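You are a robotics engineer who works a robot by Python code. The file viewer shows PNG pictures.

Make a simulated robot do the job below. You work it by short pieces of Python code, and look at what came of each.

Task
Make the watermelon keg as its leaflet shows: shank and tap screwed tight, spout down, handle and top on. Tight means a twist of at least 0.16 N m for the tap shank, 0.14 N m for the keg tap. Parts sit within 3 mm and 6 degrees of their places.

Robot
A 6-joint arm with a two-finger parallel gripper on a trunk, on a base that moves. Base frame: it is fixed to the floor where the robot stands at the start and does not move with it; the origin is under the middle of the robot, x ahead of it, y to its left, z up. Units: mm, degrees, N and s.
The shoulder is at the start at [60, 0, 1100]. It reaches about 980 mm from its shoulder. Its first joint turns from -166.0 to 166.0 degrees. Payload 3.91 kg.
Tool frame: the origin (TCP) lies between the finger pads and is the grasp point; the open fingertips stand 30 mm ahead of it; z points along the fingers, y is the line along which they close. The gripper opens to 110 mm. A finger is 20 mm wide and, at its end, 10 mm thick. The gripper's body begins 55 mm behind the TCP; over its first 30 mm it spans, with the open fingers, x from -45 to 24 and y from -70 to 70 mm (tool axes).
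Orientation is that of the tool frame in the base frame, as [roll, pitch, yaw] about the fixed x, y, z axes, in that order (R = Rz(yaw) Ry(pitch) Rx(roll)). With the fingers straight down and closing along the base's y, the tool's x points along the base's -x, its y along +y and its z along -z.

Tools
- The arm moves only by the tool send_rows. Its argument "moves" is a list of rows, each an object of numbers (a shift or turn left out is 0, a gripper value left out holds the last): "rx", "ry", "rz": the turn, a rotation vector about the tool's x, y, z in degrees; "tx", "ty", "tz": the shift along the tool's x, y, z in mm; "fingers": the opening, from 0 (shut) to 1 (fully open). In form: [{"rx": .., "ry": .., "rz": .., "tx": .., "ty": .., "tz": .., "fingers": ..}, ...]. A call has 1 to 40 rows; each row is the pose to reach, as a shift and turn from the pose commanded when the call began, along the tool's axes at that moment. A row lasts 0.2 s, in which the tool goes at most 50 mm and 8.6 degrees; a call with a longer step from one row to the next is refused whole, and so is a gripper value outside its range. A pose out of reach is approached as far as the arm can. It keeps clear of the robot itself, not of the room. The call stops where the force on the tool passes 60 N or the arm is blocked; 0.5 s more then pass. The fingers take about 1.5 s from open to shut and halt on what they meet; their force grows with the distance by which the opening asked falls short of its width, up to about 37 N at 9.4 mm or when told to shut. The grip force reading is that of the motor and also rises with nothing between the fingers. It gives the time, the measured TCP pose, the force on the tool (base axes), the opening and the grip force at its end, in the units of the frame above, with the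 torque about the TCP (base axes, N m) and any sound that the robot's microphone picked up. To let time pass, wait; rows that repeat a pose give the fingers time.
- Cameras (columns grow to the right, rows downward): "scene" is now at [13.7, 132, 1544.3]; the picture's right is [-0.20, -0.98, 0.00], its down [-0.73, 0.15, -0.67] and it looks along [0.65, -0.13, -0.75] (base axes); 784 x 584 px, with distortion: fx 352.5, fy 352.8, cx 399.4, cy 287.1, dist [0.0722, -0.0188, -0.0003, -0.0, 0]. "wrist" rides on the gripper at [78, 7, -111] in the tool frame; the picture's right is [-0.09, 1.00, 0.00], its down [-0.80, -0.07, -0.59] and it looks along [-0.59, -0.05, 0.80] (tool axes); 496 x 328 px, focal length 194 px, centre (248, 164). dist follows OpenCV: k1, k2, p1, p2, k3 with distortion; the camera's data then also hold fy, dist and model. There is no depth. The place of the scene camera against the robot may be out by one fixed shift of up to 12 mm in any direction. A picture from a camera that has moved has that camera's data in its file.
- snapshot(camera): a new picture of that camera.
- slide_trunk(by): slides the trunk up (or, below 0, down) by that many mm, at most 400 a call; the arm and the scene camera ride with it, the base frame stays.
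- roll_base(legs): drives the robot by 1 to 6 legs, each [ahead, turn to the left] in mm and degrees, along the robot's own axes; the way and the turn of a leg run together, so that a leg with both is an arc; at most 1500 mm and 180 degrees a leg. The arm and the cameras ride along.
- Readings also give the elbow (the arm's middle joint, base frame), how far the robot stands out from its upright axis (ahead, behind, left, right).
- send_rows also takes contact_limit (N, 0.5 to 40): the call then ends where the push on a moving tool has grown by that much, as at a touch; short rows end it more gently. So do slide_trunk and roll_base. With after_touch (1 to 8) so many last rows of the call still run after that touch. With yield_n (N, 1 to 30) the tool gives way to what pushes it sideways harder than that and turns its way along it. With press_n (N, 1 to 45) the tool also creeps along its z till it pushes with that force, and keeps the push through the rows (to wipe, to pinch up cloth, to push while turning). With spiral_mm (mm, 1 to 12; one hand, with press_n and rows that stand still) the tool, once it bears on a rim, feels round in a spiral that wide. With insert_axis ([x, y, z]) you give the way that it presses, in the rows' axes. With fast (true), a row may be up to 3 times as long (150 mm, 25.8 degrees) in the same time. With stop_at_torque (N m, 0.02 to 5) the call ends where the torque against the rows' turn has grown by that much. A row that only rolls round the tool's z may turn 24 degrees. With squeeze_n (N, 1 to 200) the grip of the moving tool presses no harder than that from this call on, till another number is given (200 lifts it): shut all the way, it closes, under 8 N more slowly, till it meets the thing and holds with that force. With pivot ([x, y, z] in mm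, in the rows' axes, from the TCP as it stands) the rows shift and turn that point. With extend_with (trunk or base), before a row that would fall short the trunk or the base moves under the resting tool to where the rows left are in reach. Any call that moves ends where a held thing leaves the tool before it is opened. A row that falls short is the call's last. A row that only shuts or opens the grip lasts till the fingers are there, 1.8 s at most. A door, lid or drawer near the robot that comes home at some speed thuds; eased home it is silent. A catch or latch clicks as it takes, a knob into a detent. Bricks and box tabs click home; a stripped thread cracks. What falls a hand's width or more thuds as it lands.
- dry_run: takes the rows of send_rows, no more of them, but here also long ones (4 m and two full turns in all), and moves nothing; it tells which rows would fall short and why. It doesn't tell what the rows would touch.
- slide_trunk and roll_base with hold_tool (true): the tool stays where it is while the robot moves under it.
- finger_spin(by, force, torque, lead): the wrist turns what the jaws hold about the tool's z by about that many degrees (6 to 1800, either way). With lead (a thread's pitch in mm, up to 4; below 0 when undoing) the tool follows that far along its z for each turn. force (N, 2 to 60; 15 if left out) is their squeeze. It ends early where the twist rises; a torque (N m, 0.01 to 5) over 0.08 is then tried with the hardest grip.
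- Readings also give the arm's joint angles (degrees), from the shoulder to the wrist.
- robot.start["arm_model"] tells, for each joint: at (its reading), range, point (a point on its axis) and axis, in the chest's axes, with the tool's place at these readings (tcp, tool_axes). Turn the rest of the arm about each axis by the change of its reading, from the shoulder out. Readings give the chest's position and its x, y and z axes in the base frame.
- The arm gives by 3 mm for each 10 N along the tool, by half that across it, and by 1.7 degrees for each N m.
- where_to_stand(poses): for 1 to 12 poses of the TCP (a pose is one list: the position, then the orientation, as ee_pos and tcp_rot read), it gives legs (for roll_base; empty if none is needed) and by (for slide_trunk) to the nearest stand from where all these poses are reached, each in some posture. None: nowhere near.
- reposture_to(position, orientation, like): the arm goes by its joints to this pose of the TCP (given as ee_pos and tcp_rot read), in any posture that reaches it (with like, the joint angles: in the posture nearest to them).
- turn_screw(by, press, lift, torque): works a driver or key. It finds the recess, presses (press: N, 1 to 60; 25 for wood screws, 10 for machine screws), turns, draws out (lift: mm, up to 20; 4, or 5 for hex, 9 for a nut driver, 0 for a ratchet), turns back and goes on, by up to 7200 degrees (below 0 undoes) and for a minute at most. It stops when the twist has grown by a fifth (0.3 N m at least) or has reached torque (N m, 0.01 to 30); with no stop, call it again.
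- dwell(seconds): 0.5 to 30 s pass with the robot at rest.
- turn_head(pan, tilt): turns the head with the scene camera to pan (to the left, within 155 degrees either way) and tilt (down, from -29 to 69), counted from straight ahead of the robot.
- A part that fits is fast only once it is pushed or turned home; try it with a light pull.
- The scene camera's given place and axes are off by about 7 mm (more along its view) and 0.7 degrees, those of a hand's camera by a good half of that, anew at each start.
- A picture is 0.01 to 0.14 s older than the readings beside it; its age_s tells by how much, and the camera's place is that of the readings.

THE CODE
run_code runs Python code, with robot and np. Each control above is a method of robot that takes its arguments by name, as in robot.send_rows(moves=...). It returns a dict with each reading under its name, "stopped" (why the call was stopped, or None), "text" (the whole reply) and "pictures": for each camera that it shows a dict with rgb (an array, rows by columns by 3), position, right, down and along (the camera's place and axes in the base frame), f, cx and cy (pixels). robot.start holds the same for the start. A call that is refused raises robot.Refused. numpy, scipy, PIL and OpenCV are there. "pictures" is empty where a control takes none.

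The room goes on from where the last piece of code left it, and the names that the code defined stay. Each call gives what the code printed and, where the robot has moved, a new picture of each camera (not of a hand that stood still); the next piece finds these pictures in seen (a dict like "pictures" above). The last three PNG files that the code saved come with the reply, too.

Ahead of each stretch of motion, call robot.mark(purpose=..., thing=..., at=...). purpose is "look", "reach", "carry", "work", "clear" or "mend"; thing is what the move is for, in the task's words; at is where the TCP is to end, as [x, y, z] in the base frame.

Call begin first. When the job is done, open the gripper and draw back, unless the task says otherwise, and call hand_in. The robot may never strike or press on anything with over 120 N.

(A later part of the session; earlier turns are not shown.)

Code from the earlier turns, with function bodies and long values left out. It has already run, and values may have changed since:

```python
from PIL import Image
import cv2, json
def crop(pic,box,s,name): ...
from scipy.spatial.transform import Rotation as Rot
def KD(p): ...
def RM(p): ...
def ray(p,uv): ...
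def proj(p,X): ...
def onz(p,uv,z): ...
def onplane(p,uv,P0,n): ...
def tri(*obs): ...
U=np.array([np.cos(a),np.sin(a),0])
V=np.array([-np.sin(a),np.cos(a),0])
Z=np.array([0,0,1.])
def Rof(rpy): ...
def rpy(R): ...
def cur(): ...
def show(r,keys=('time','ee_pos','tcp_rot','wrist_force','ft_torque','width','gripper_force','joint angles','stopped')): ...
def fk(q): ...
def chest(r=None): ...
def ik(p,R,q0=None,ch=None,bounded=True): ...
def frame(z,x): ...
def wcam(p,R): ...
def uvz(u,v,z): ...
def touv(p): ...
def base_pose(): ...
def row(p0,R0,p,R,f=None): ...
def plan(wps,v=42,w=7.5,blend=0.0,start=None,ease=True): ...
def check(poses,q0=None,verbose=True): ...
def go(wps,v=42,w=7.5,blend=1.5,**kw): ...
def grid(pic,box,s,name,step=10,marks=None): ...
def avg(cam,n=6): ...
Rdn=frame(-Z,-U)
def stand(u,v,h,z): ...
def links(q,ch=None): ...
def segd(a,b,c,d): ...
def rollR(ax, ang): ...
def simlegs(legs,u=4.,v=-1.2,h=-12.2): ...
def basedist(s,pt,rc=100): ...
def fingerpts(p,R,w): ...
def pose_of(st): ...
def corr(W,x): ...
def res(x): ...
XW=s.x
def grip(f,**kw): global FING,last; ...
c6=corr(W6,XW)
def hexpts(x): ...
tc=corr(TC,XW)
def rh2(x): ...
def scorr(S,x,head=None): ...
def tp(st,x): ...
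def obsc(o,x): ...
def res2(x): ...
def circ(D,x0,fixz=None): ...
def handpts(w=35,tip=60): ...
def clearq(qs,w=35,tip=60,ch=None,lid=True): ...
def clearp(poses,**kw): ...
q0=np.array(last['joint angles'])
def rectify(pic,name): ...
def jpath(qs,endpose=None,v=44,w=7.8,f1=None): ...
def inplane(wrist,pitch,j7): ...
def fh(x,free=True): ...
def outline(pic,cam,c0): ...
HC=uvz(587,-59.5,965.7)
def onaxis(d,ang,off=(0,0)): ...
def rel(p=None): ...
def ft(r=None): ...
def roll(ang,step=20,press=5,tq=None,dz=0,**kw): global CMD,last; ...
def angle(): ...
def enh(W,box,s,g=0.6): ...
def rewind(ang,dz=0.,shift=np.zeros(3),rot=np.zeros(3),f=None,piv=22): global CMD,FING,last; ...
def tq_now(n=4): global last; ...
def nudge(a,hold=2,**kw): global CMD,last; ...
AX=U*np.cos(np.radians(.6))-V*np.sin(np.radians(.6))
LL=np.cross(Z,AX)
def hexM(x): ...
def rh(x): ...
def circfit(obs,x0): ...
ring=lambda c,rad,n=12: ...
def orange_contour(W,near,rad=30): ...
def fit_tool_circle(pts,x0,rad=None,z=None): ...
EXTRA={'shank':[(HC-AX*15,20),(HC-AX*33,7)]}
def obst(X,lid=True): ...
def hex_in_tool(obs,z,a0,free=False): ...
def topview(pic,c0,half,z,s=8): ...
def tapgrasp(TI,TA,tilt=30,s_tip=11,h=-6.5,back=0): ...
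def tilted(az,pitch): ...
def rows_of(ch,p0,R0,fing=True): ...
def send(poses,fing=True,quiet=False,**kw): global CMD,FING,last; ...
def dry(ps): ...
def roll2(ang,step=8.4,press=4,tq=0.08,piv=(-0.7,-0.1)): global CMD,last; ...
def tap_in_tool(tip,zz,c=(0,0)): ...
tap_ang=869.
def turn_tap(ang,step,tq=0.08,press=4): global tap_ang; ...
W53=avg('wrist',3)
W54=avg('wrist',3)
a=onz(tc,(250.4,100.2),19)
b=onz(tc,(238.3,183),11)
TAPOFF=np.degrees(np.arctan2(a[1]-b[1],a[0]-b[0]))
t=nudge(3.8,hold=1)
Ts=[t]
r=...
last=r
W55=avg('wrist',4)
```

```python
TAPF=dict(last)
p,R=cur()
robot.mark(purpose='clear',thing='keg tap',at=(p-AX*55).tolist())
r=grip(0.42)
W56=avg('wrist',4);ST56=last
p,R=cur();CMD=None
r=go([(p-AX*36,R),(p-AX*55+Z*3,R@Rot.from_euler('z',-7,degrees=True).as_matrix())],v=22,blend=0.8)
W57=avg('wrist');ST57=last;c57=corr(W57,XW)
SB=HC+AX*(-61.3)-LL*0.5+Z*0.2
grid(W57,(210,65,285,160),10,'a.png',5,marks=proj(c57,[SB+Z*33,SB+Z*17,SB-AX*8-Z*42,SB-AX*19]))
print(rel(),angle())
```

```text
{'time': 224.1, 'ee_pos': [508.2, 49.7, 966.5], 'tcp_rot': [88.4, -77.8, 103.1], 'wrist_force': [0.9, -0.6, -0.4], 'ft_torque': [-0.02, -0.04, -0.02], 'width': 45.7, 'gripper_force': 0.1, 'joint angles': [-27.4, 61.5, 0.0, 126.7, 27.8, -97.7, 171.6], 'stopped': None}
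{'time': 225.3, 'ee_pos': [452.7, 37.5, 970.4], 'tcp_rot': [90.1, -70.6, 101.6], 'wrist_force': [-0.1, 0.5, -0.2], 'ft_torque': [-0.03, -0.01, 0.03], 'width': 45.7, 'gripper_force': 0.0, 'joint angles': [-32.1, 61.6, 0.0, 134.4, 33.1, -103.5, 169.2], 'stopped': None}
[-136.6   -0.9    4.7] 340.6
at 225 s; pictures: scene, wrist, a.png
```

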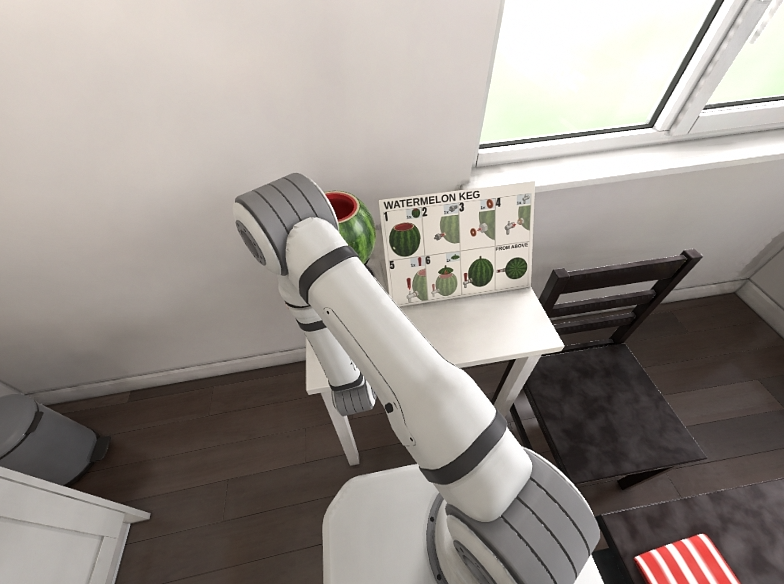

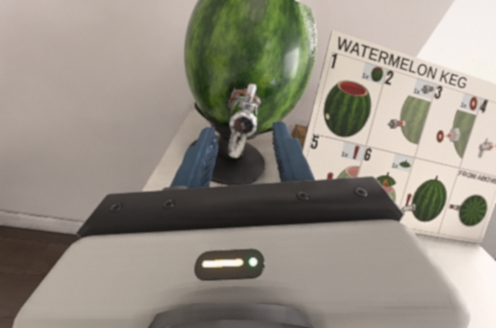

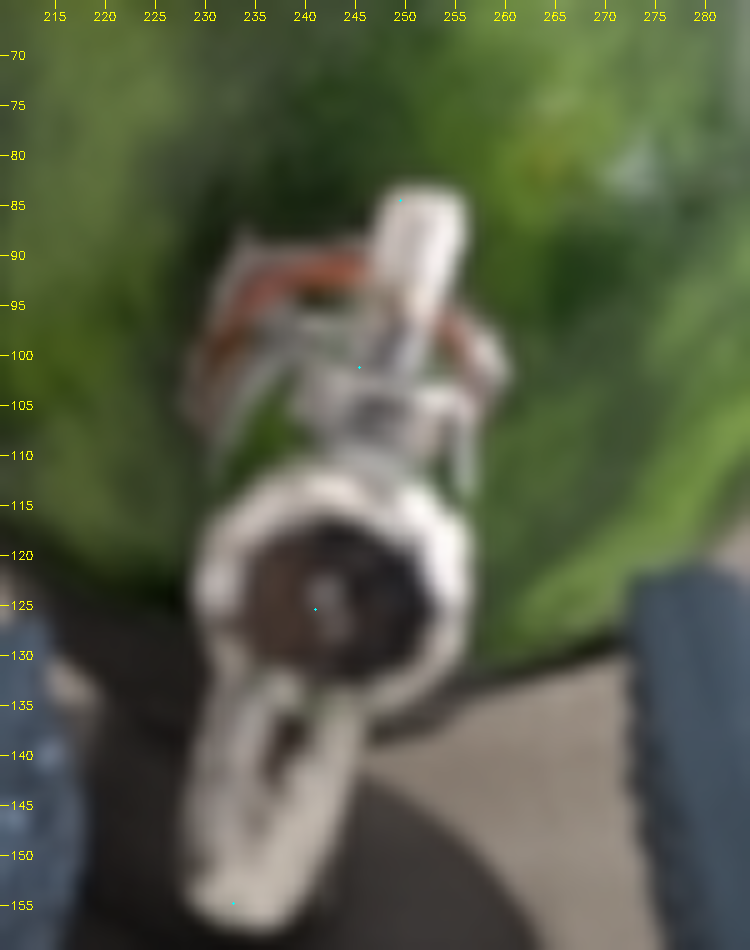

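```python
EXTRA['tapm']=[(HC-AX*35,15),(HC-AX*55,13),(HC-AX*70,13),(SB+Z*28,6),(SB-AX*8-Z*35,9)]
pe=uvz(672,-278,1135);qe,e=ik(pe,Rdn,q0)
qb2=inplane(uvz(450,-250,1320),15,35);qc2=inplane(uvz(285,-170,1130),60,110)
ps,Q=jpath([last['joint angles'],qc2,qb2,qe],(pe,Rdn),v=44,w=12,f1=0.36);cl=clearq(Q,w=46,tip=30);print(len(ps),cl,Q.max(0))
d=dry(ps);print(d)
assert d.startswith('every row') and min(cl.values())>20
robot.mark(purpose='reach',thing='handle',at=(pe+U*165).tolist())
r=send(ps,fast=True)
S58=avg('scene');ST58=last
if not r['stopped']:
    r=robot.roll_base(legs=[[165,0]]);last=r;CMD=None;print(touv(chest()[0]),touv(cur()[0]),r['robot x, y, heading'])
    S59=avg('scene');ST59=last
    grid(S59,(290,225,400,360),8,'a.png')
```

```text
18 {'melon': 86, 'leaf': 51, 'table': 133, 'wall': 181, 'lid': 91, 'shank': 59, 'tapm': 17, 'arm_melon': 228, 'arm_leaf': 221, 'arm_table': 331, 'arm_wall': 176, 'arm_lid': 131, 'arm_shank': 235, 'arm_tapm': 194} [  4.6  57.7   0.  144.8  28.1  72.2 162.8]
every row is in reach
Traceback (most recent call last):
  File "code84", line 7, in <module>
    assert d.startswith('every row') and min(cl.values())>20
           ^^^^^^^^^^^^^^^^^^^^^^^^^^^^^^^^^^^^^^^^^^^^^^^^^
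AssertionError
at 225 s; pictures: scene, wrist
```

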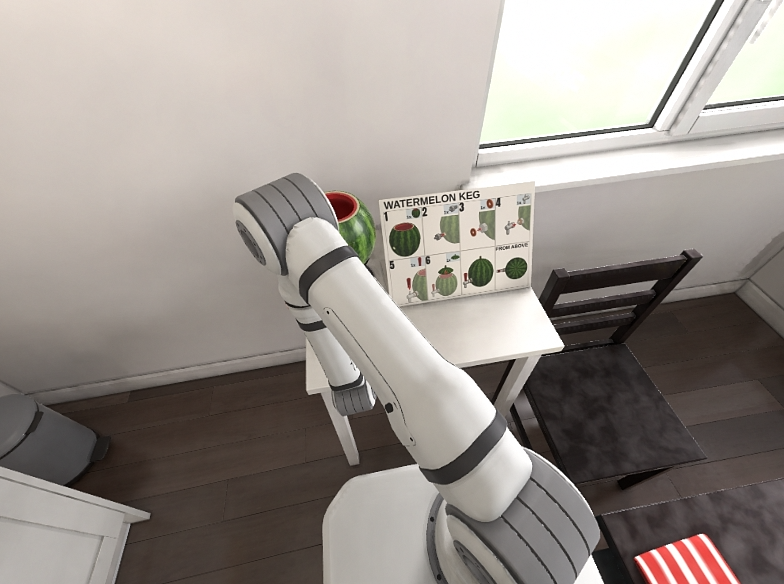

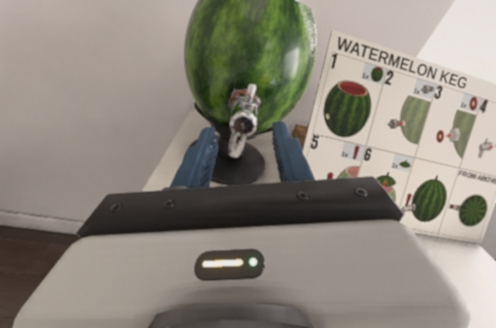

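```python
qv1,_=ik(uvz(447,-95,1005),frame(U*np.cos(.2)-Z*np.sin(.2)-V*0.03,Z)@Rot.from_euler('z',-45,degrees=True).as_matrix());print(qv1)
ps,Q=jpath([last['joint angles'],qv1,qc2,qb2,qe],(pe,Rdn),v=44,w=12,f1=0.36);cl=clearq(Q,w=46,tip=30);print(len(ps),cl,Q.max(0))
d=dry(ps);print(d)
assert d.startswith('every row') and min(cl.values())>20
robot.mark(purpose='reach',thing='handle',at=(pe+U*165).tolist())
r=send(ps,fast=True)
S58=avg('scene');ST58=last
if not r['stopped']:
    r=robot.roll_base(legs=[[165,0]]);last=r;CMD=None;print(touv(chest()[0]),touv(cur()[0]),r['robot x, y, heading'])
    S59=avg('scene');ST59=last
    grid(S59,(290,225,400,360),8,'a.png')
```

```text
[-26.8  48.6   0.  142.7  27.5 -88.6 140.3]
18 {'melon': 92, 'leaf': 51, 'table': 127, 'wall': 181, 'lid': 89, 'shank': 69, 'tapm': 28, 'arm_melon': 228, 'arm_leaf': 221, 'arm_table': 330, 'arm_wall': 176, 'arm_lid': 127, 'arm_shank': 243, 'arm_tapm': 200} [  4.6  59.1   0.  144.8  32.7  72.2 163.3]
every row is in reach
{'time': 229.7, 'ee_pos': [716.3, -130.2, 1134.2], 'tcp_rot': [-180.0, -0.4, -167.7], 'wrist_force': [-0.8, 0.1, -0.2], 'ft_torque': [0.01, -0.03, 0.01], 'width': 40.1, 'gripper_force': 0.0, 'joint angles': [4.6, 48.9, 0.0, 58.6, -0.1, 72.9, -5.1], 'stopped': None}
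[  86.8 -218.9 1179.5] [ 834.3 -280.9 1134.5] [130.6, -193.3, 11.5]
at 232 s; pictures: scene, wrist, a.png
```

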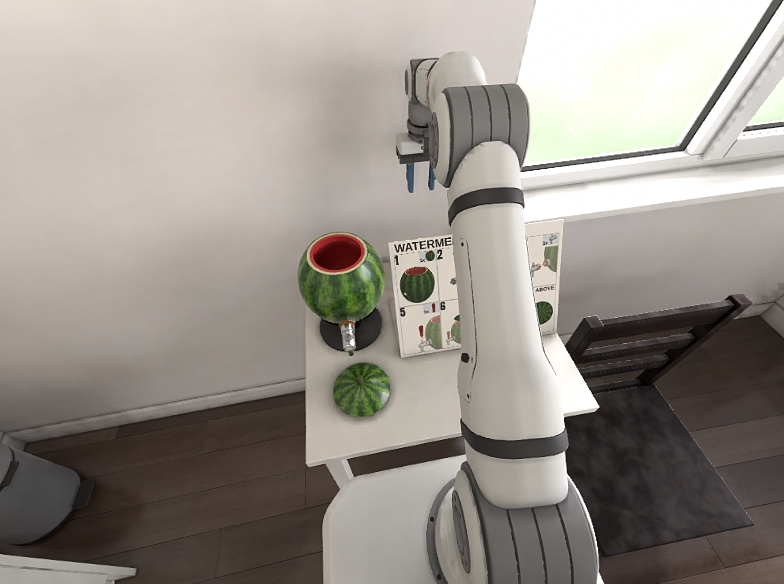

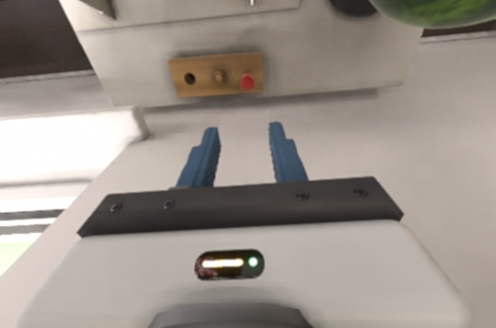

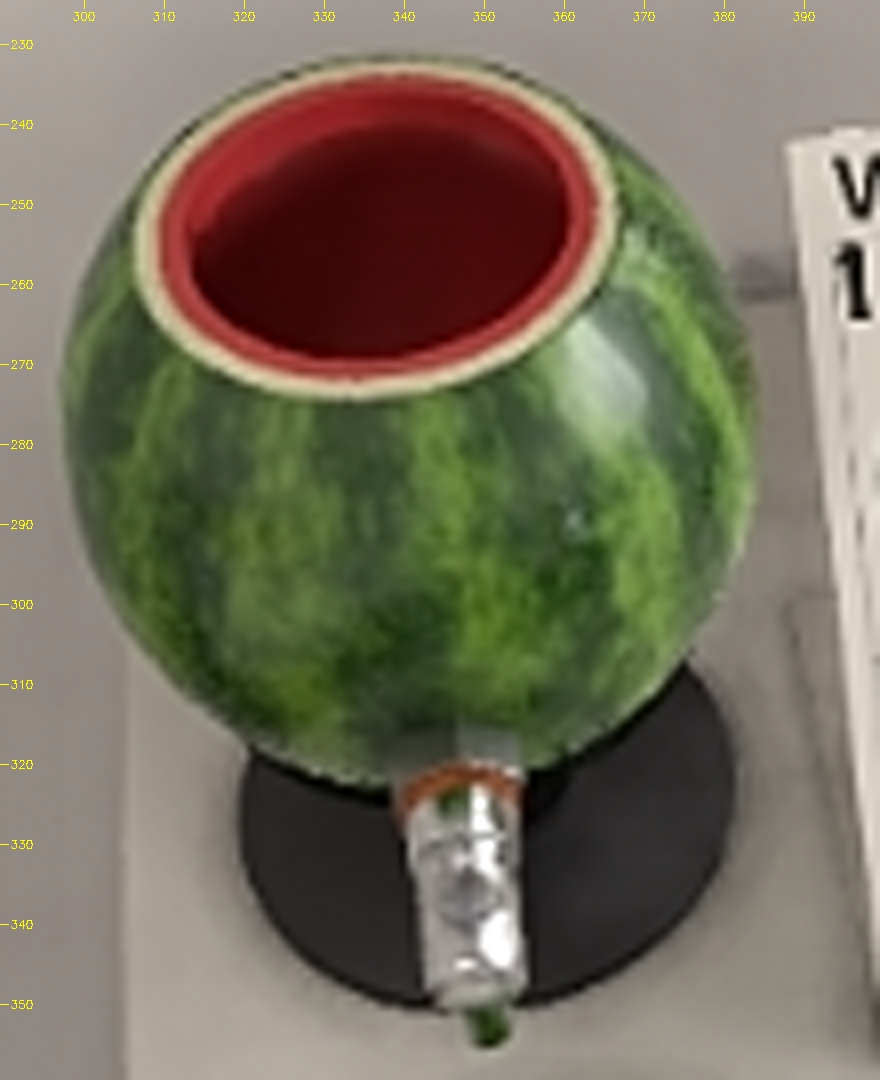

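```python
pa=uvz(843,-278,958)
robot.mark(purpose='reach',thing='handle',at=pa.tolist())
r=go([(uvz(843,-278,1030),Rdn),(pa,Rdn)],v=40,blend=1)
W60=avg('wrist');ST60=last;c60=corr(W60,XW);print(touv(cur()[0]))
HT=[]
for c,pts in [(c6,[(450.5,193),(487.7,181),(479,175.5),(459,198),(466,179.5),(475,195)])]:
    pass
grid(W60,(215,85,275,150),14,'a.png',5,marks=proj(c60,ring(uvz(843.5,-278,909.5),8.5)+ring(uvz(843.5,-278,847),6.5)))
```

```text
{'time': 233.6, 'ee_pos': [882.6, -93.3, 955.1], 'tcp_rot': [-179.9, 0.0, -167.8], 'wrist_force': [-0.1, -0.5, 0.2], 'ft_torque': [0.03, -0.03, -0.04], 'width': 40.1, 'gripper_force': 0.1, 'joint angles': [4.3, 61.7, 0.0, 62.2, -0.1, 56.1, -4.7], 'stopped': None}
[ 843.  -277.7  955.1]
at 234 s; pictures: scene, wrist, a.png
```

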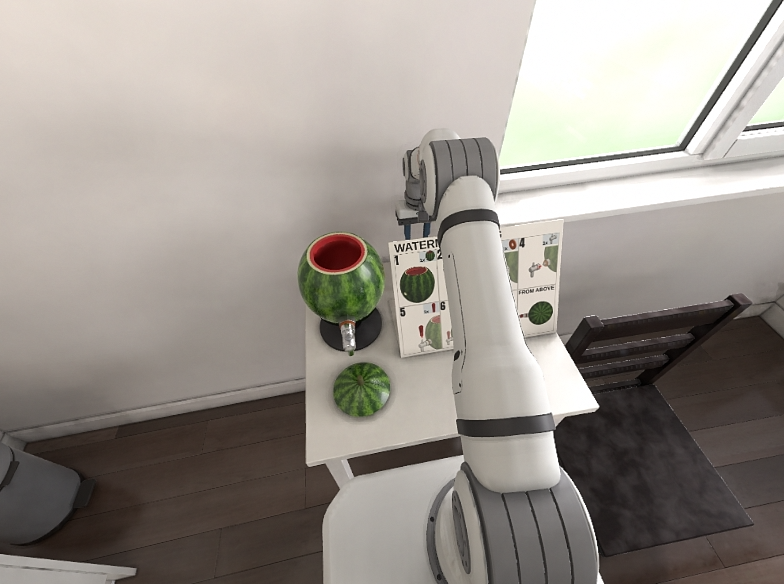

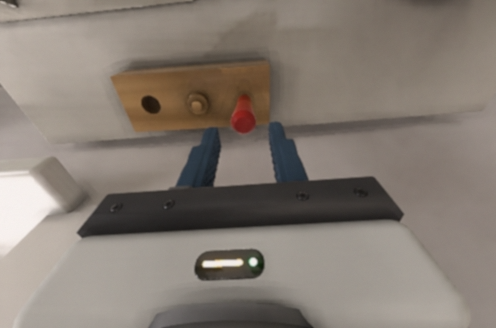

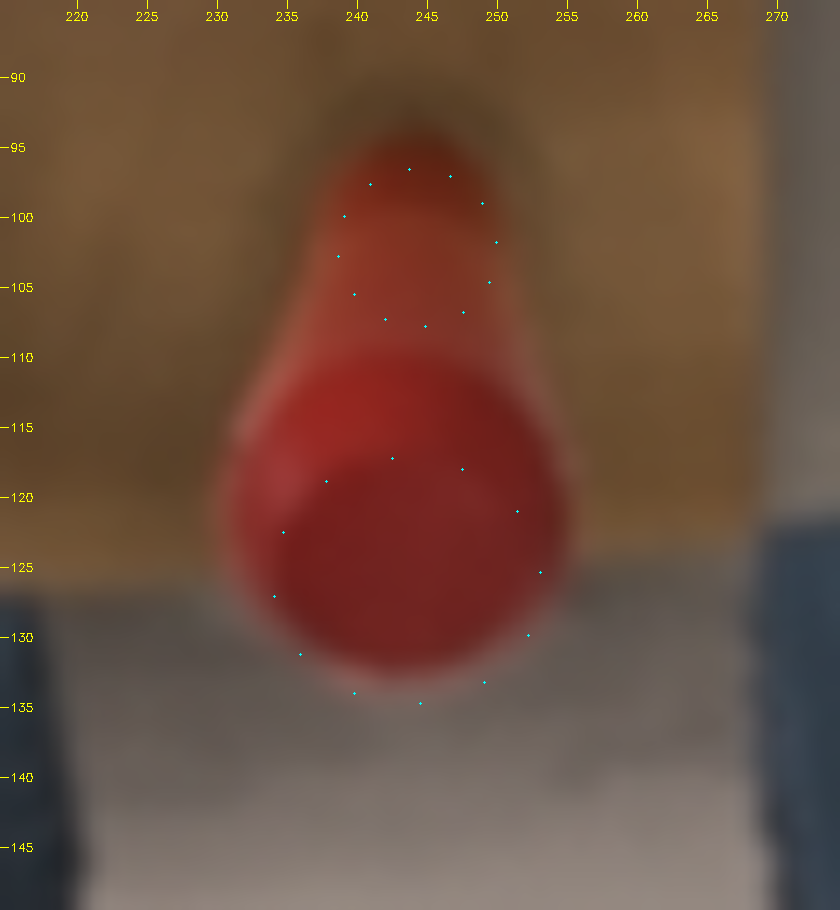

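```python
p,R=cur();t_=onz(tc,(243.2,124.8),p[2]-909.5);print(t_)
pg=p+R@np.array([t_[0],t_[1],0]);pg[2]=915
robot.mark(purpose='reach',thing='handle',at=pg.tolist())
CMD=None
r=go([(pg,R)],v=16,contact_limit=4)
W61=avg('wrist',4);ST61=last
r=grip(0)
W62=avg('wrist',4);ST62=last
p,R=cur();CMD=None
robot.mark(purpose='carry',thing='handle',at=(p+Z*35).tolist())
r=go([(p+Z*35,R)],v=10,contact_limit=12)
W63=avg('wrist');ST63=last
Image.fromarray(np.hstack([cv2.resize(np.ascontiguousarray(W['rgb'][85:175,213:273]),None,fx=8,fy=8,interpolation=cv2.INTER_CUBIC) for W in(W61,W62)])).save('a.png')
grid(W63,(210,85,280,175),11,'b.png',5)
```

```text
[ 1.3 -0.7 45.6]
{'time': 235.6, 'ee_pos': [880.8, -94.9, 916.6], 'tcp_rot': [-179.9, 0.0, -167.8], 'wrist_force': [0.3, 0.2, 0.3], 'ft_torque': [0.0, 0.03, 0.01], 'width': 40.1, 'gripper_force': 0.0, 'joint angles': [4.4, 64.9, 0.0, 62.3, -0.1, 52.9, -4.9], 'stopped': None}
{'time': 236.4, 'ee_pos': [881.0, -94.8, 916.2], 'tcp_rot': [-179.9, -0.1, -167.8], 'wrist_force': [-0.5, -0.1, 1.0], 'ft_torque': [-0.02, -0.03, -0.02], 'width': 21.3, 'gripper_force': 37.1, 'joint angles': [4.4, 65.0, 0.0, 62.1, -0.1, 52.9, -4.9], 'stopped': None}
{'time': 238.3, 'ee_pos': [881.6, -94.9, 952.4], 'tcp_rot': [-179.9, 0.0, -167.8], 'wrist_force': [0.4, -0.2, -0.4], 'ft_torque': [0.02, 0.02, 0.05], 'width': 21.5, 'gripper_force': 37.1, 'joint angles': [4.4, 61.7, 0.0, 62.9, -0.1, 55.4, -4.8], 'stopped': None}
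at 238 s; pictures: scene, wrist, a.png, b.png
```

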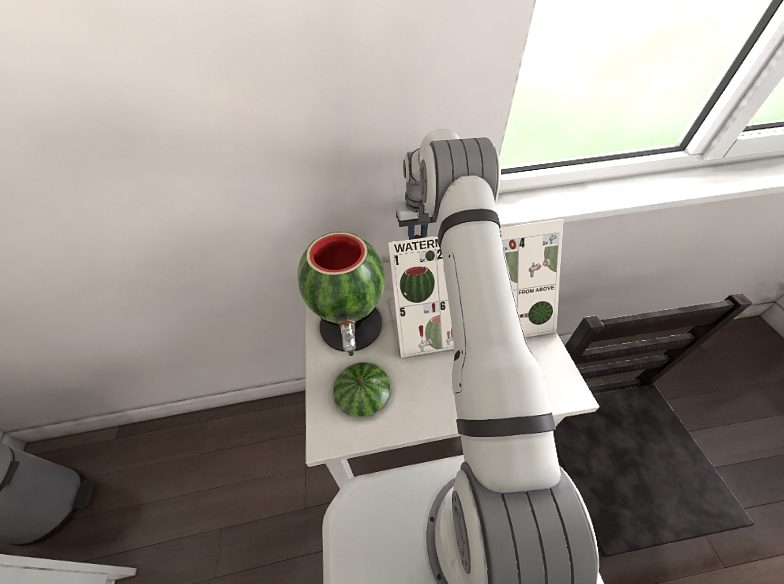

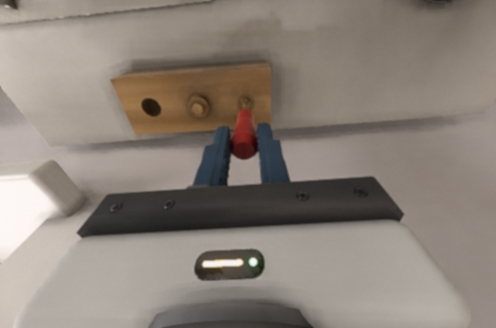

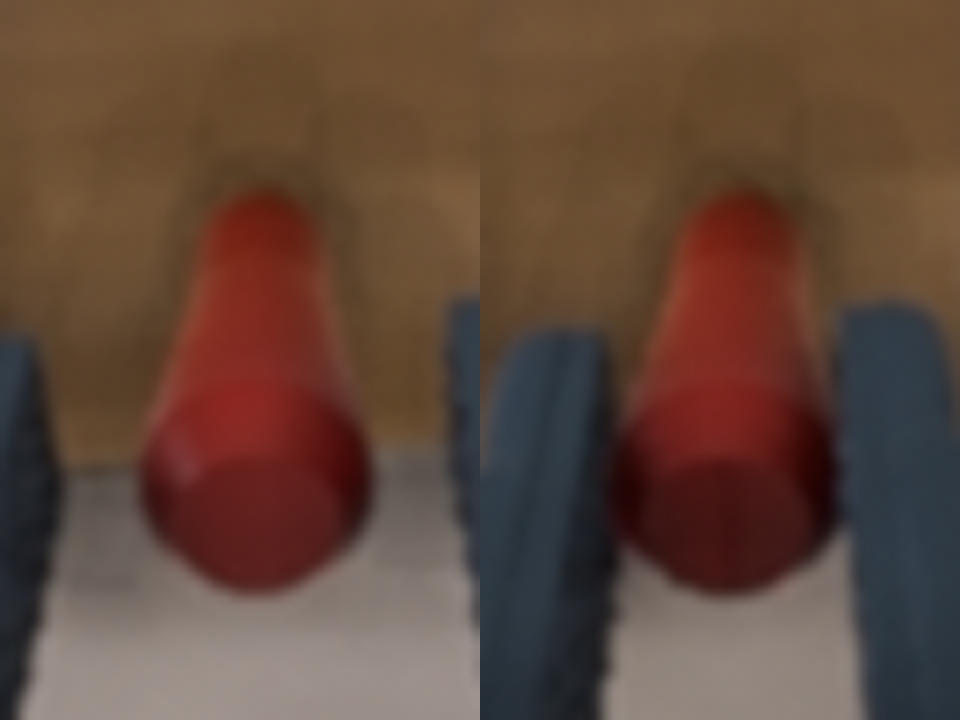

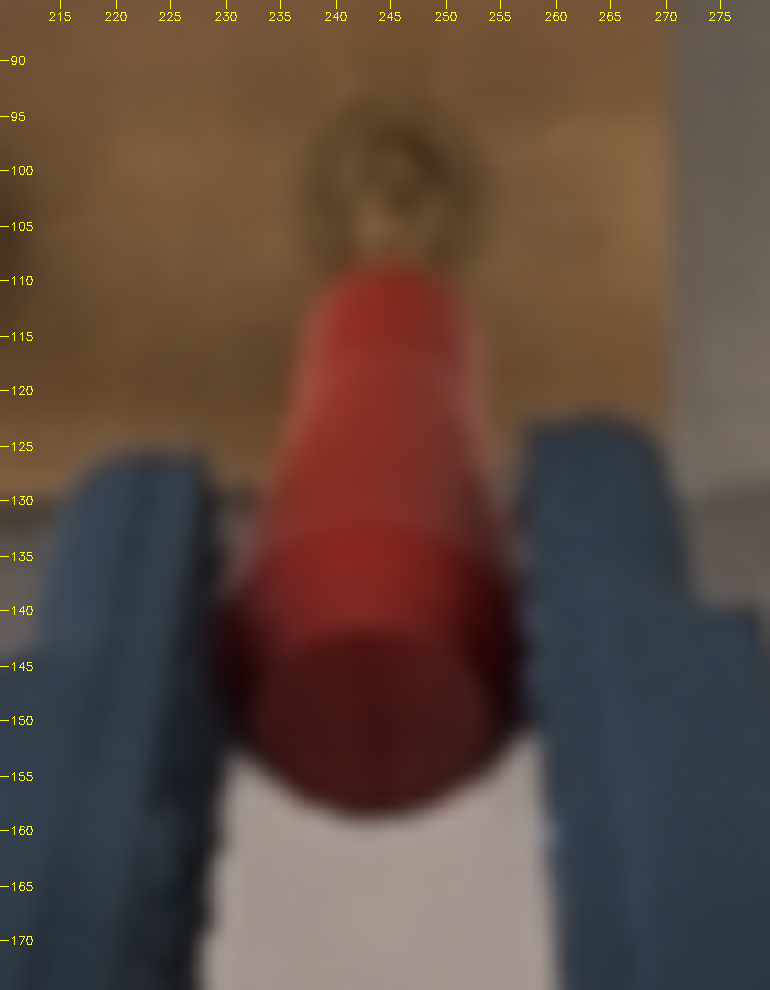

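```python
print(onz(tc,(243.2,150.4),7.5),onz(tc,(244.9,115.3),70),fit_tool_circle([(244.7,108.3),(240,110.3),(249.5,110.3),(237.7,115),(252,115)],[0,0,70,7],z=70))
for nm,p_ in dict(handle=SB+Z*110,lid=uvz(480,-68,880),lidup=uvz(480,-68,960),top=uvz(684,-60,1150),topup=uvz(684,-60,1200)).items():
    print(nm,ik(p_,Rdn,[-20,30,0,110,0,30,20]))
```

```text
[-1.  -0.4  7.5] [-0.2  0.5 70. ] (array([-0.3,  0.4, 69.8,  7. ]), 0.09)
handle (array([-23.4,  17.3,   0. , 125. ,  -0. ,  37.8,  22.9]), 0.0)
lid (array([-25. ,  42.2,   0. , 132.9,  -0.1,   4.9,  24.5]), 0.0)
lidup (array([-25. ,  29.2,   0. , 134.9,  -0. ,  15.9,  24.5]), 0.0)
top (array([-17. ,  28.4,   0. ,  92.6,  -0. ,  59. ,  16.5]), 0.0)
topup (array([-17. ,  25.7,   0. ,  88.7,  -0. ,  65.6,  16.5]), 0.0)
at 238 s; pictures: none, as the robot has not moved
```

```python
pa=uvz(835,-278,1172)
pt=SB+Z*(33+70+32)
robot.mark(purpose='carry',thing='handle',at=pt.tolist())
r=go([(uvz(842,-278,1040),Rdn),(pa,Rdn)],v=42,blend=1)
r=robot.roll_base(legs=[[-160,0]]);last=r;CMD=None;print(touv(chest()[0]),touv(cur()[0]),r['robot x, y, heading'])
ps=plan([(uvz(560,-150,1165),Rdn),(pt,Rdn)],blend=1.5);cl=clearp(ps,w=22,tip=70);print(cl)
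assert min(cl.values())>15
r=send(ps)
W64=avg('wrist');ST64=last;c64=corr(W64,XW);print(touv(cur()[0]))
grid(W64,(205,60,285,170),10,'a.png',5,marks=proj(c64,[SB+Z*33,SB+Z*17,SB-AX*19]))
```

```text
{'time': 240.1, 'ee_pos': [874.9, -96.6, 1172.2], 'tcp_rot': [-179.9, -0.1, -167.8], 'wrist_force': [-0.5, -0.7, -0.5], 'ft_torque': [0.0, 0.01, 0.02], 'width': 21.5, 'gripper_force': 37.0, 'joint angles': [4.5, 47.7, 0.0, 54.5, -0.1, 77.7, -5.0], 'stopped': None}
[ -74.3 -217.6 1179.7] [ 673.  -277.6 1172.8] [-24.9, -227.5, 11.9]
n 9 qmin [-16.9  30.6  60.   -0.1  53.   -3.8   0. ] qmax [ 3.3 45.  94.9 -0.  75.1 16.4  0. ] end [-16.9  32.1  94.9  -0.   53.   16.4   0. ] maxstep [3.1 4.6 8.6 0.  4.  3.1]
{'melon': 57, 'leaf': 62, 'table': 231, 'wall': 192, 'lid': 166, 'shank': 60, 'tapm': 31, 'arm_melon': 169, 'arm_leaf': 259, 'arm_table': 440, 'arm_wall': 187, 'arm_lid': 378, 'arm_shank': 263, 'arm_tapm': 246}
{'time': 244.4, 'ee_pos': [528.3, 51.5, 1102.3], 'tcp_rot': [-179.9, 0.0, -167.8], 'wrist_force': [0.0, 0.1, -0.6], 'ft_torque': [0.04, 0.02, -0.03], 'width': 21.5, 'gripper_force': 36.7, 'joint angles': [-16.7, 32.2, 0.0, 94.5, -0.1, 53.3, 16.3], 'stopped': None}
[ 527.3  -61.3 1102.3]
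at 244 s; pictures: scene, wrist, a.png
```

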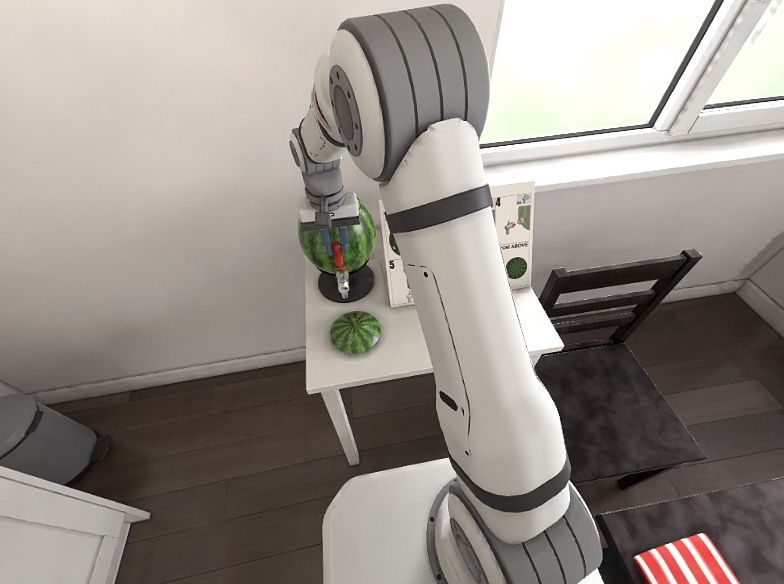

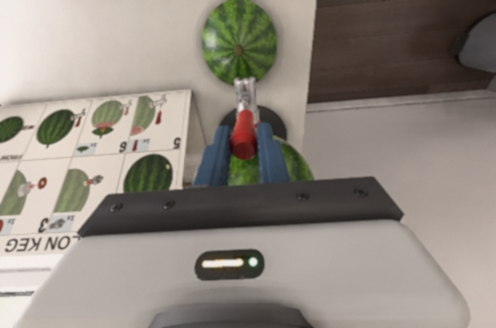

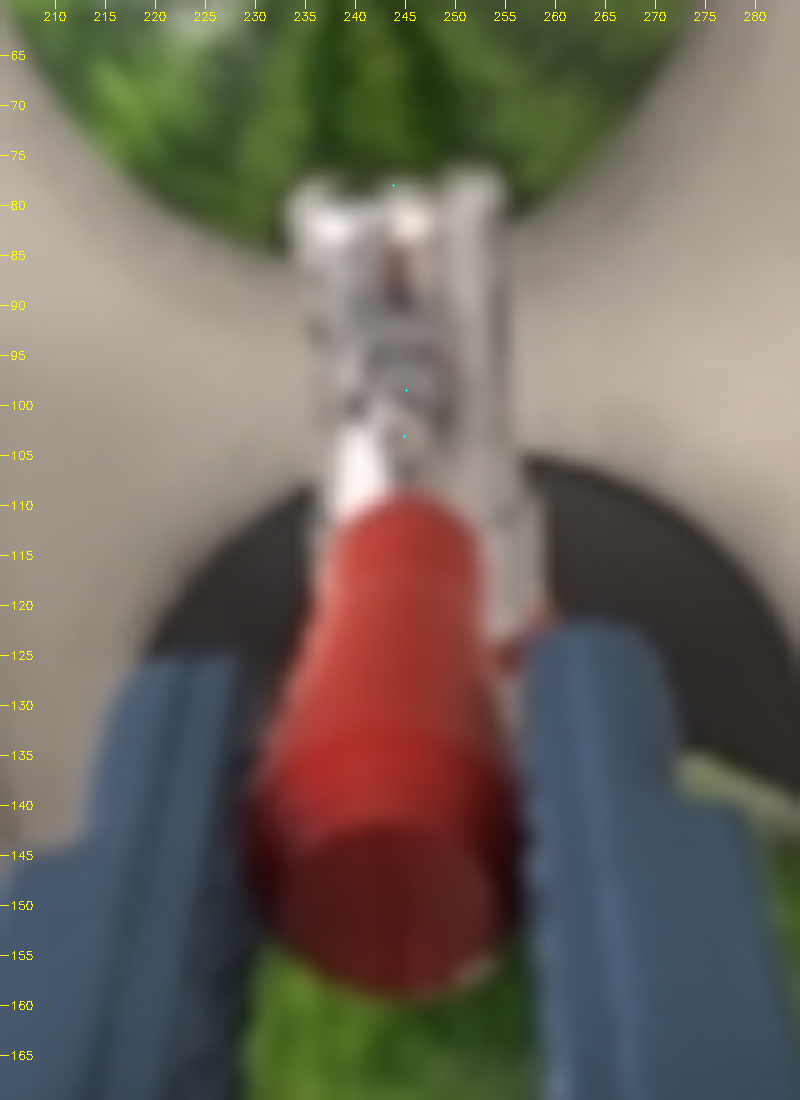

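```python
grid(W64,(230,88,260,115),30,'b.png',5)
p,R=cur();zs=p[2]-(SB[2]+33);s_=onz(tc,(244.9,103),zs);print(s_, touv(p+R@s_),touv(SB))
hb=np.array([-0.3,0.45,70])
ptop=p+R@(s_-hb)
robot.mark(purpose='carry',thing='handle',at=(ptop-Z*15).tolist())
CMD=None
r=go([(ptop+Z*12,R)],v=12)
W65=avg('wrist');ST65=last;print(touv(cur()[0]),touv(ptop))
zs=cur()[0][2]-(SB[2]+33)
grid(W65,(225,85,265,125),24,'a.png',5,marks=proj(tc,[[hb[0],hb[1],zs],[hb[0]+4,hb[1],zs],[hb[0]+7,hb[1],zs+16],[hb[0],hb[1]+7,zs+16],[hb[0],hb[1]-7,zs+16]]))
```

```text
[  0.4   0.3 103.4] [526.8 -61.2 998.9] [525.7 -59.4 965.9]
{'time': 245.5, 'ee_pos': [527.3, 53.7, 1078.9], 'tcp_rot': [-179.9, 0.0, -167.8], 'wrist_force': [-0.3, 0.0, -0.1], 'ft_torque': [-0.01, 0.02, 0.01], 'width': 21.5, 'gripper_force': 37.2, 'joint angles': [-16.8, 33.7, 0.0, 95.8, -0.1, 50.6, 16.3], 'stopped': None}
[ 526.7  -58.9 1078.9] [ 526.5  -61.5 1068.9]
at 246 s; pictures: scene, wrist, b.png, a.png
```

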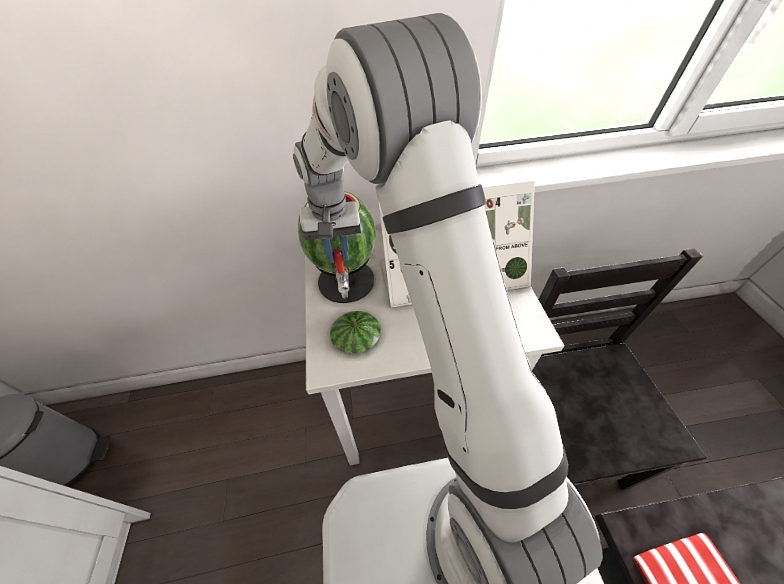

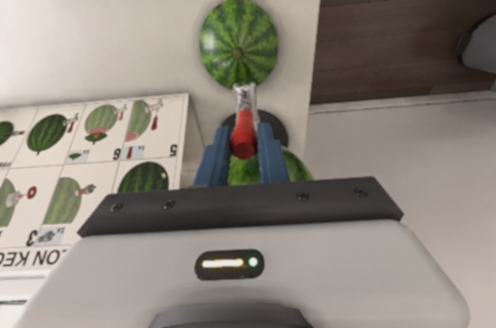

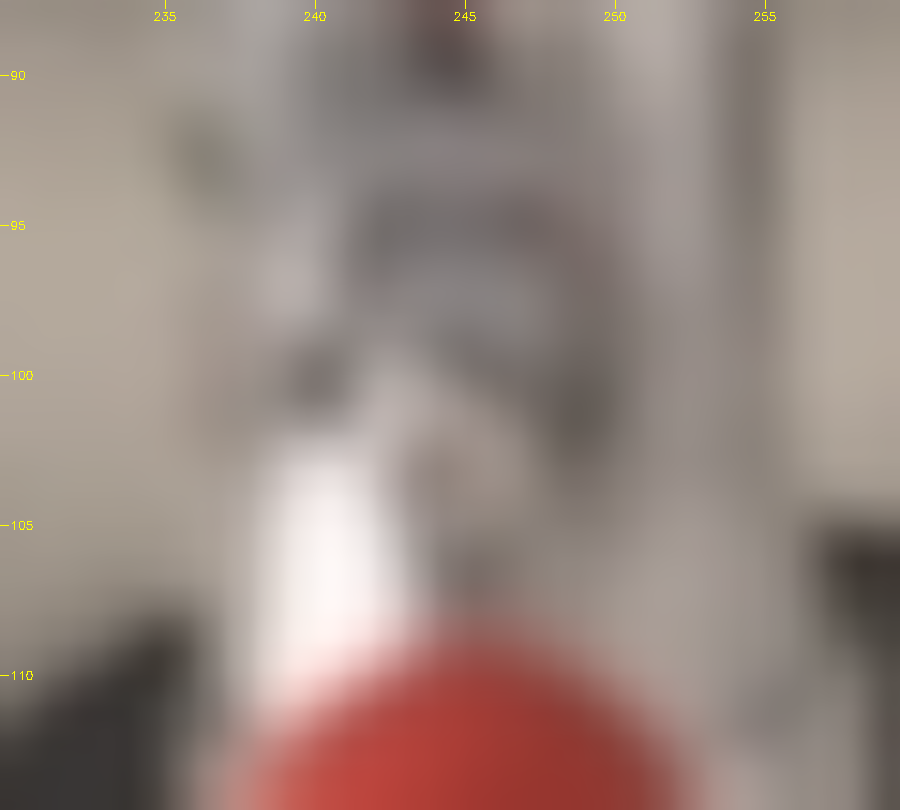

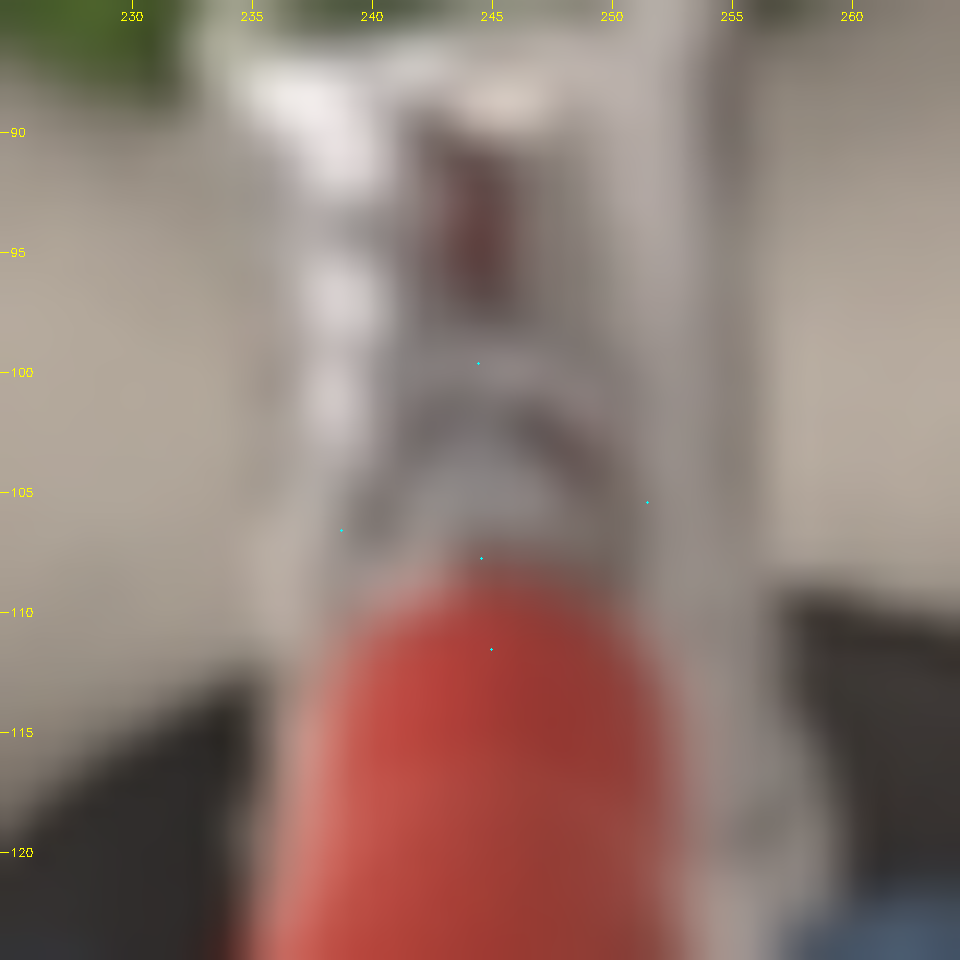

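```python
p,R=base_pose();print(ft())
robot.mark(purpose='carry',thing='handle',at=(p-Z*28).tolist())
r=send(plan([(p-Z*31,R)],v=2,ease=False),contact_limit=3);print(touv(cur()[0]),'foot z',cur()[0][2]-70,'stem top',SB[2]+33,ft())
print([l for l in r['text'].split('\n') if 'sound' in l or 'heard' in l])
W66=avg('wrist');S66=avg('scene');ST66=last
grid(W66,(215,85,275,165),12,'a.png',5);grid(S66,(320,235,365,310),13,'b.png',5)
```

```text
{'F': [-0.3, 0.1, -0.1], 'T': [-0.006, 0.022, 0.01]}
{'time': 247.6, 'ee_pos': [528.1, 52.5, 1069.3], 'tcp_rot': [-179.9, 0.0, -167.8], 'wrist_force': [-0.2, -0.4, 0.4], 'ft_torque': [0.02, -0.01, 0.01], 'width': 21.5, 'gripper_force': 37.2, 'joint angles': [-16.8, 34.6, 0.0, 96.1, -0.2, 49.4, 16.4], 'stopped': "stopped in row 8: the force on the tool changed by as much as was asked; the commanded pose now lies on the row's line, as far along as the tool got"}
[ 527.3  -60.3 1069.3] foot z 999.3 stem top 998.9000000000001 {'F': [-0.3, -0.4, 0.4], 'T': [0.018, -0.014, 0.01]}
[]
at 248 s; pictures: scene, wrist, a.png, b.png
```

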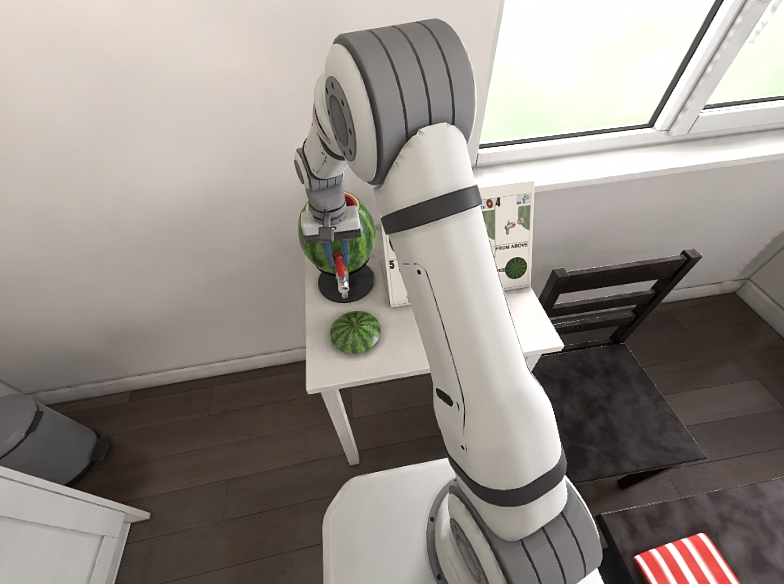

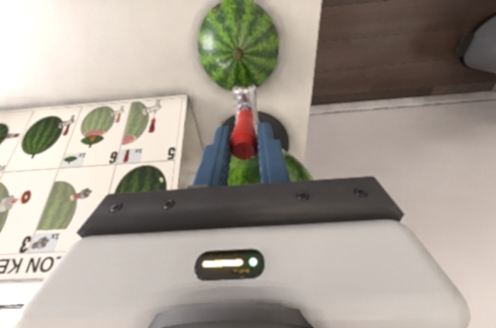

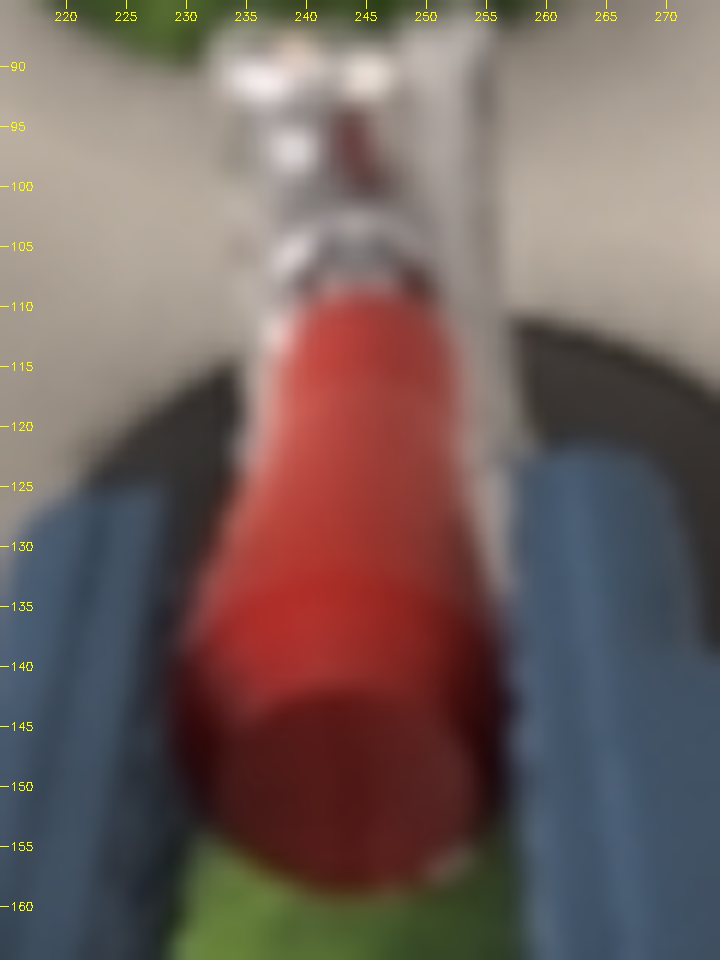

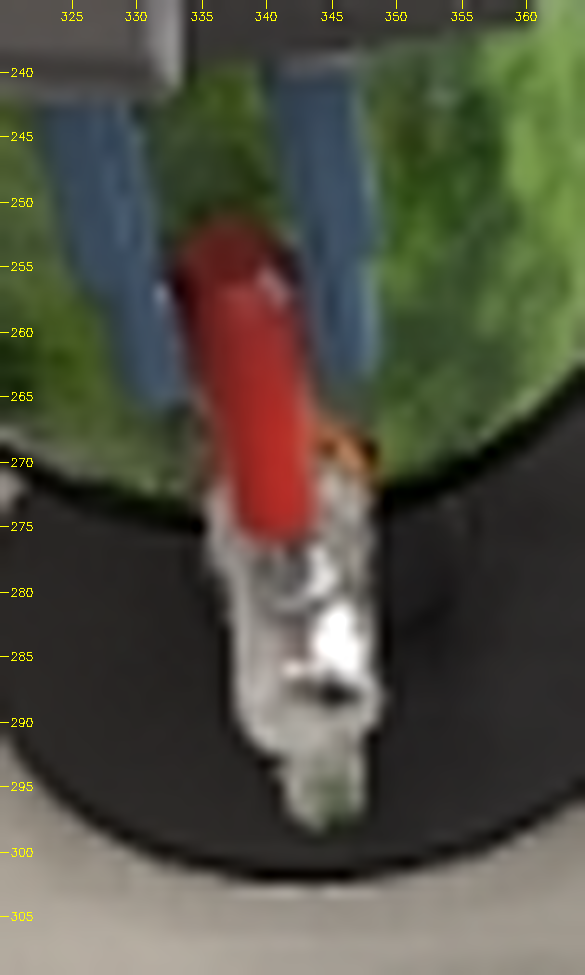

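```python
print(proj(tc,[[hb[0]+7,hb[1],86.4],[hb[0],hb[1],86.4]]))
robot.mark(purpose='work',thing='handle',at=(cur()[0]-Z*15).tolist())
r=robot.send_rows(moves=[dict(ty=-0.6)]*7,press_n=5);last=r;CMD=None
print(touv(cur()[0]),'foot z',cur()[0][2]-70,ft(),r.get('mean force'),r['stopped'],[l for l in r['text'].split('\n') if 'sound' in l or 'heard' in l])
W67=avg('wrist');ST67=last
grid(W67,(215,85,275,165),12,'a.png',5)
```

```text
[[244.3 102.7]
 [245.  109.2]]
[ 527.3  -60.3 1069.2] foot z 999.2 {'F': [-0.5, -0.4, 5.1], 'T': [-0.029, 0.006, 0.02]} [-0.39, -0.05, 4.63] None []
at 249 s; pictures: scene, wrist, a.png
```

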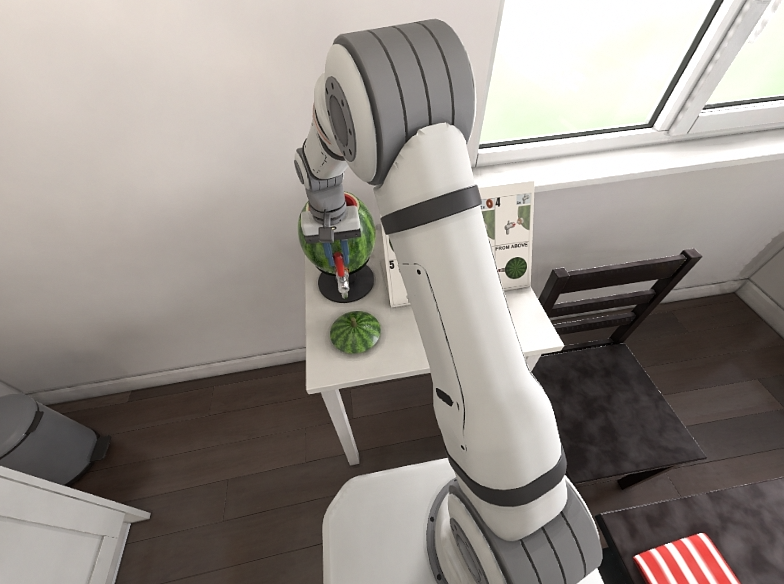

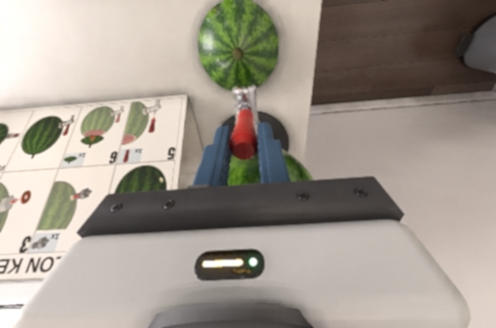

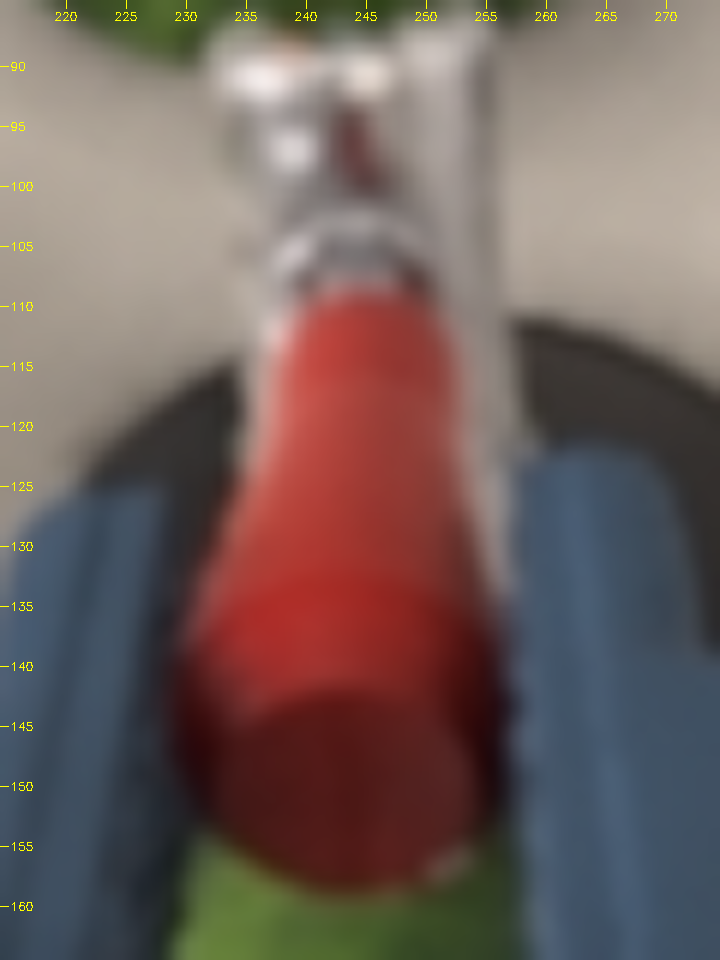

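```python
r=robot.send_rows(moves=[{}]*3,press_n=12,spiral_mm=2.5);last=r;CMD=None
print(r['text']);print(touv(cur()[0]),'foot z',cur()[0][2]-70,ft())
W68=avg('wrist');S68=avg('scene');ST68=last
grid(W68,(215,85,275,165),12,'a.png',5);grid(S68,(320,235,365,310),13,'b.png',5)
```

```text
time: 256.1
ee_pos: [524.9, 50.0, 1050.7]
tcp_rot: [179.7, 1.0, -167.9]
wrist_force: [0.1, -0.6, 3.5]
mean force: [-0.07, 0.03, 6.5]
ft_torque: [0.0, -0.07, 0.03]
width: 21.5
gripper_force: 36.7
joint angles: [-16.6, 35.5, 0.0, 98.2, 0.1, 45.2, 16.1]
elbow: [260.5, -93.5, 1484.0]
joints allow a turn about the tool's z of: [150.0, -180.0]
the tool went since the first touch: [-1.8, -2.3, -19.5]
trunk travel left (down, up): [-605.0, 5.0]
robot x, y, heading: [-24.6, -227.4, 11.9]
stands out: [648.0, 260.0, 263.0, 263.0]
chest position: [-27.0, -228.5, 1179.6]
chest axes: [[0.9793, 0.2026, 0.0002], [-0.2026, 0.9793, 0.0001], [-0.0002, -0.0001, 1.0]]
head pan, tilt: [-10.0, 49.9]
stopped in row 3: it sank and bears again, or is held from two sides; the commanded pose is now the measured one
[ 523.6  -62.1 1050.7] foot z 980.7 {'F': [-0.0, -0.6, 3.5], 'T': [-0.014, -0.069, 0.03]}
at 256 s; pictures: scene, wrist, a.png, b.png
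```

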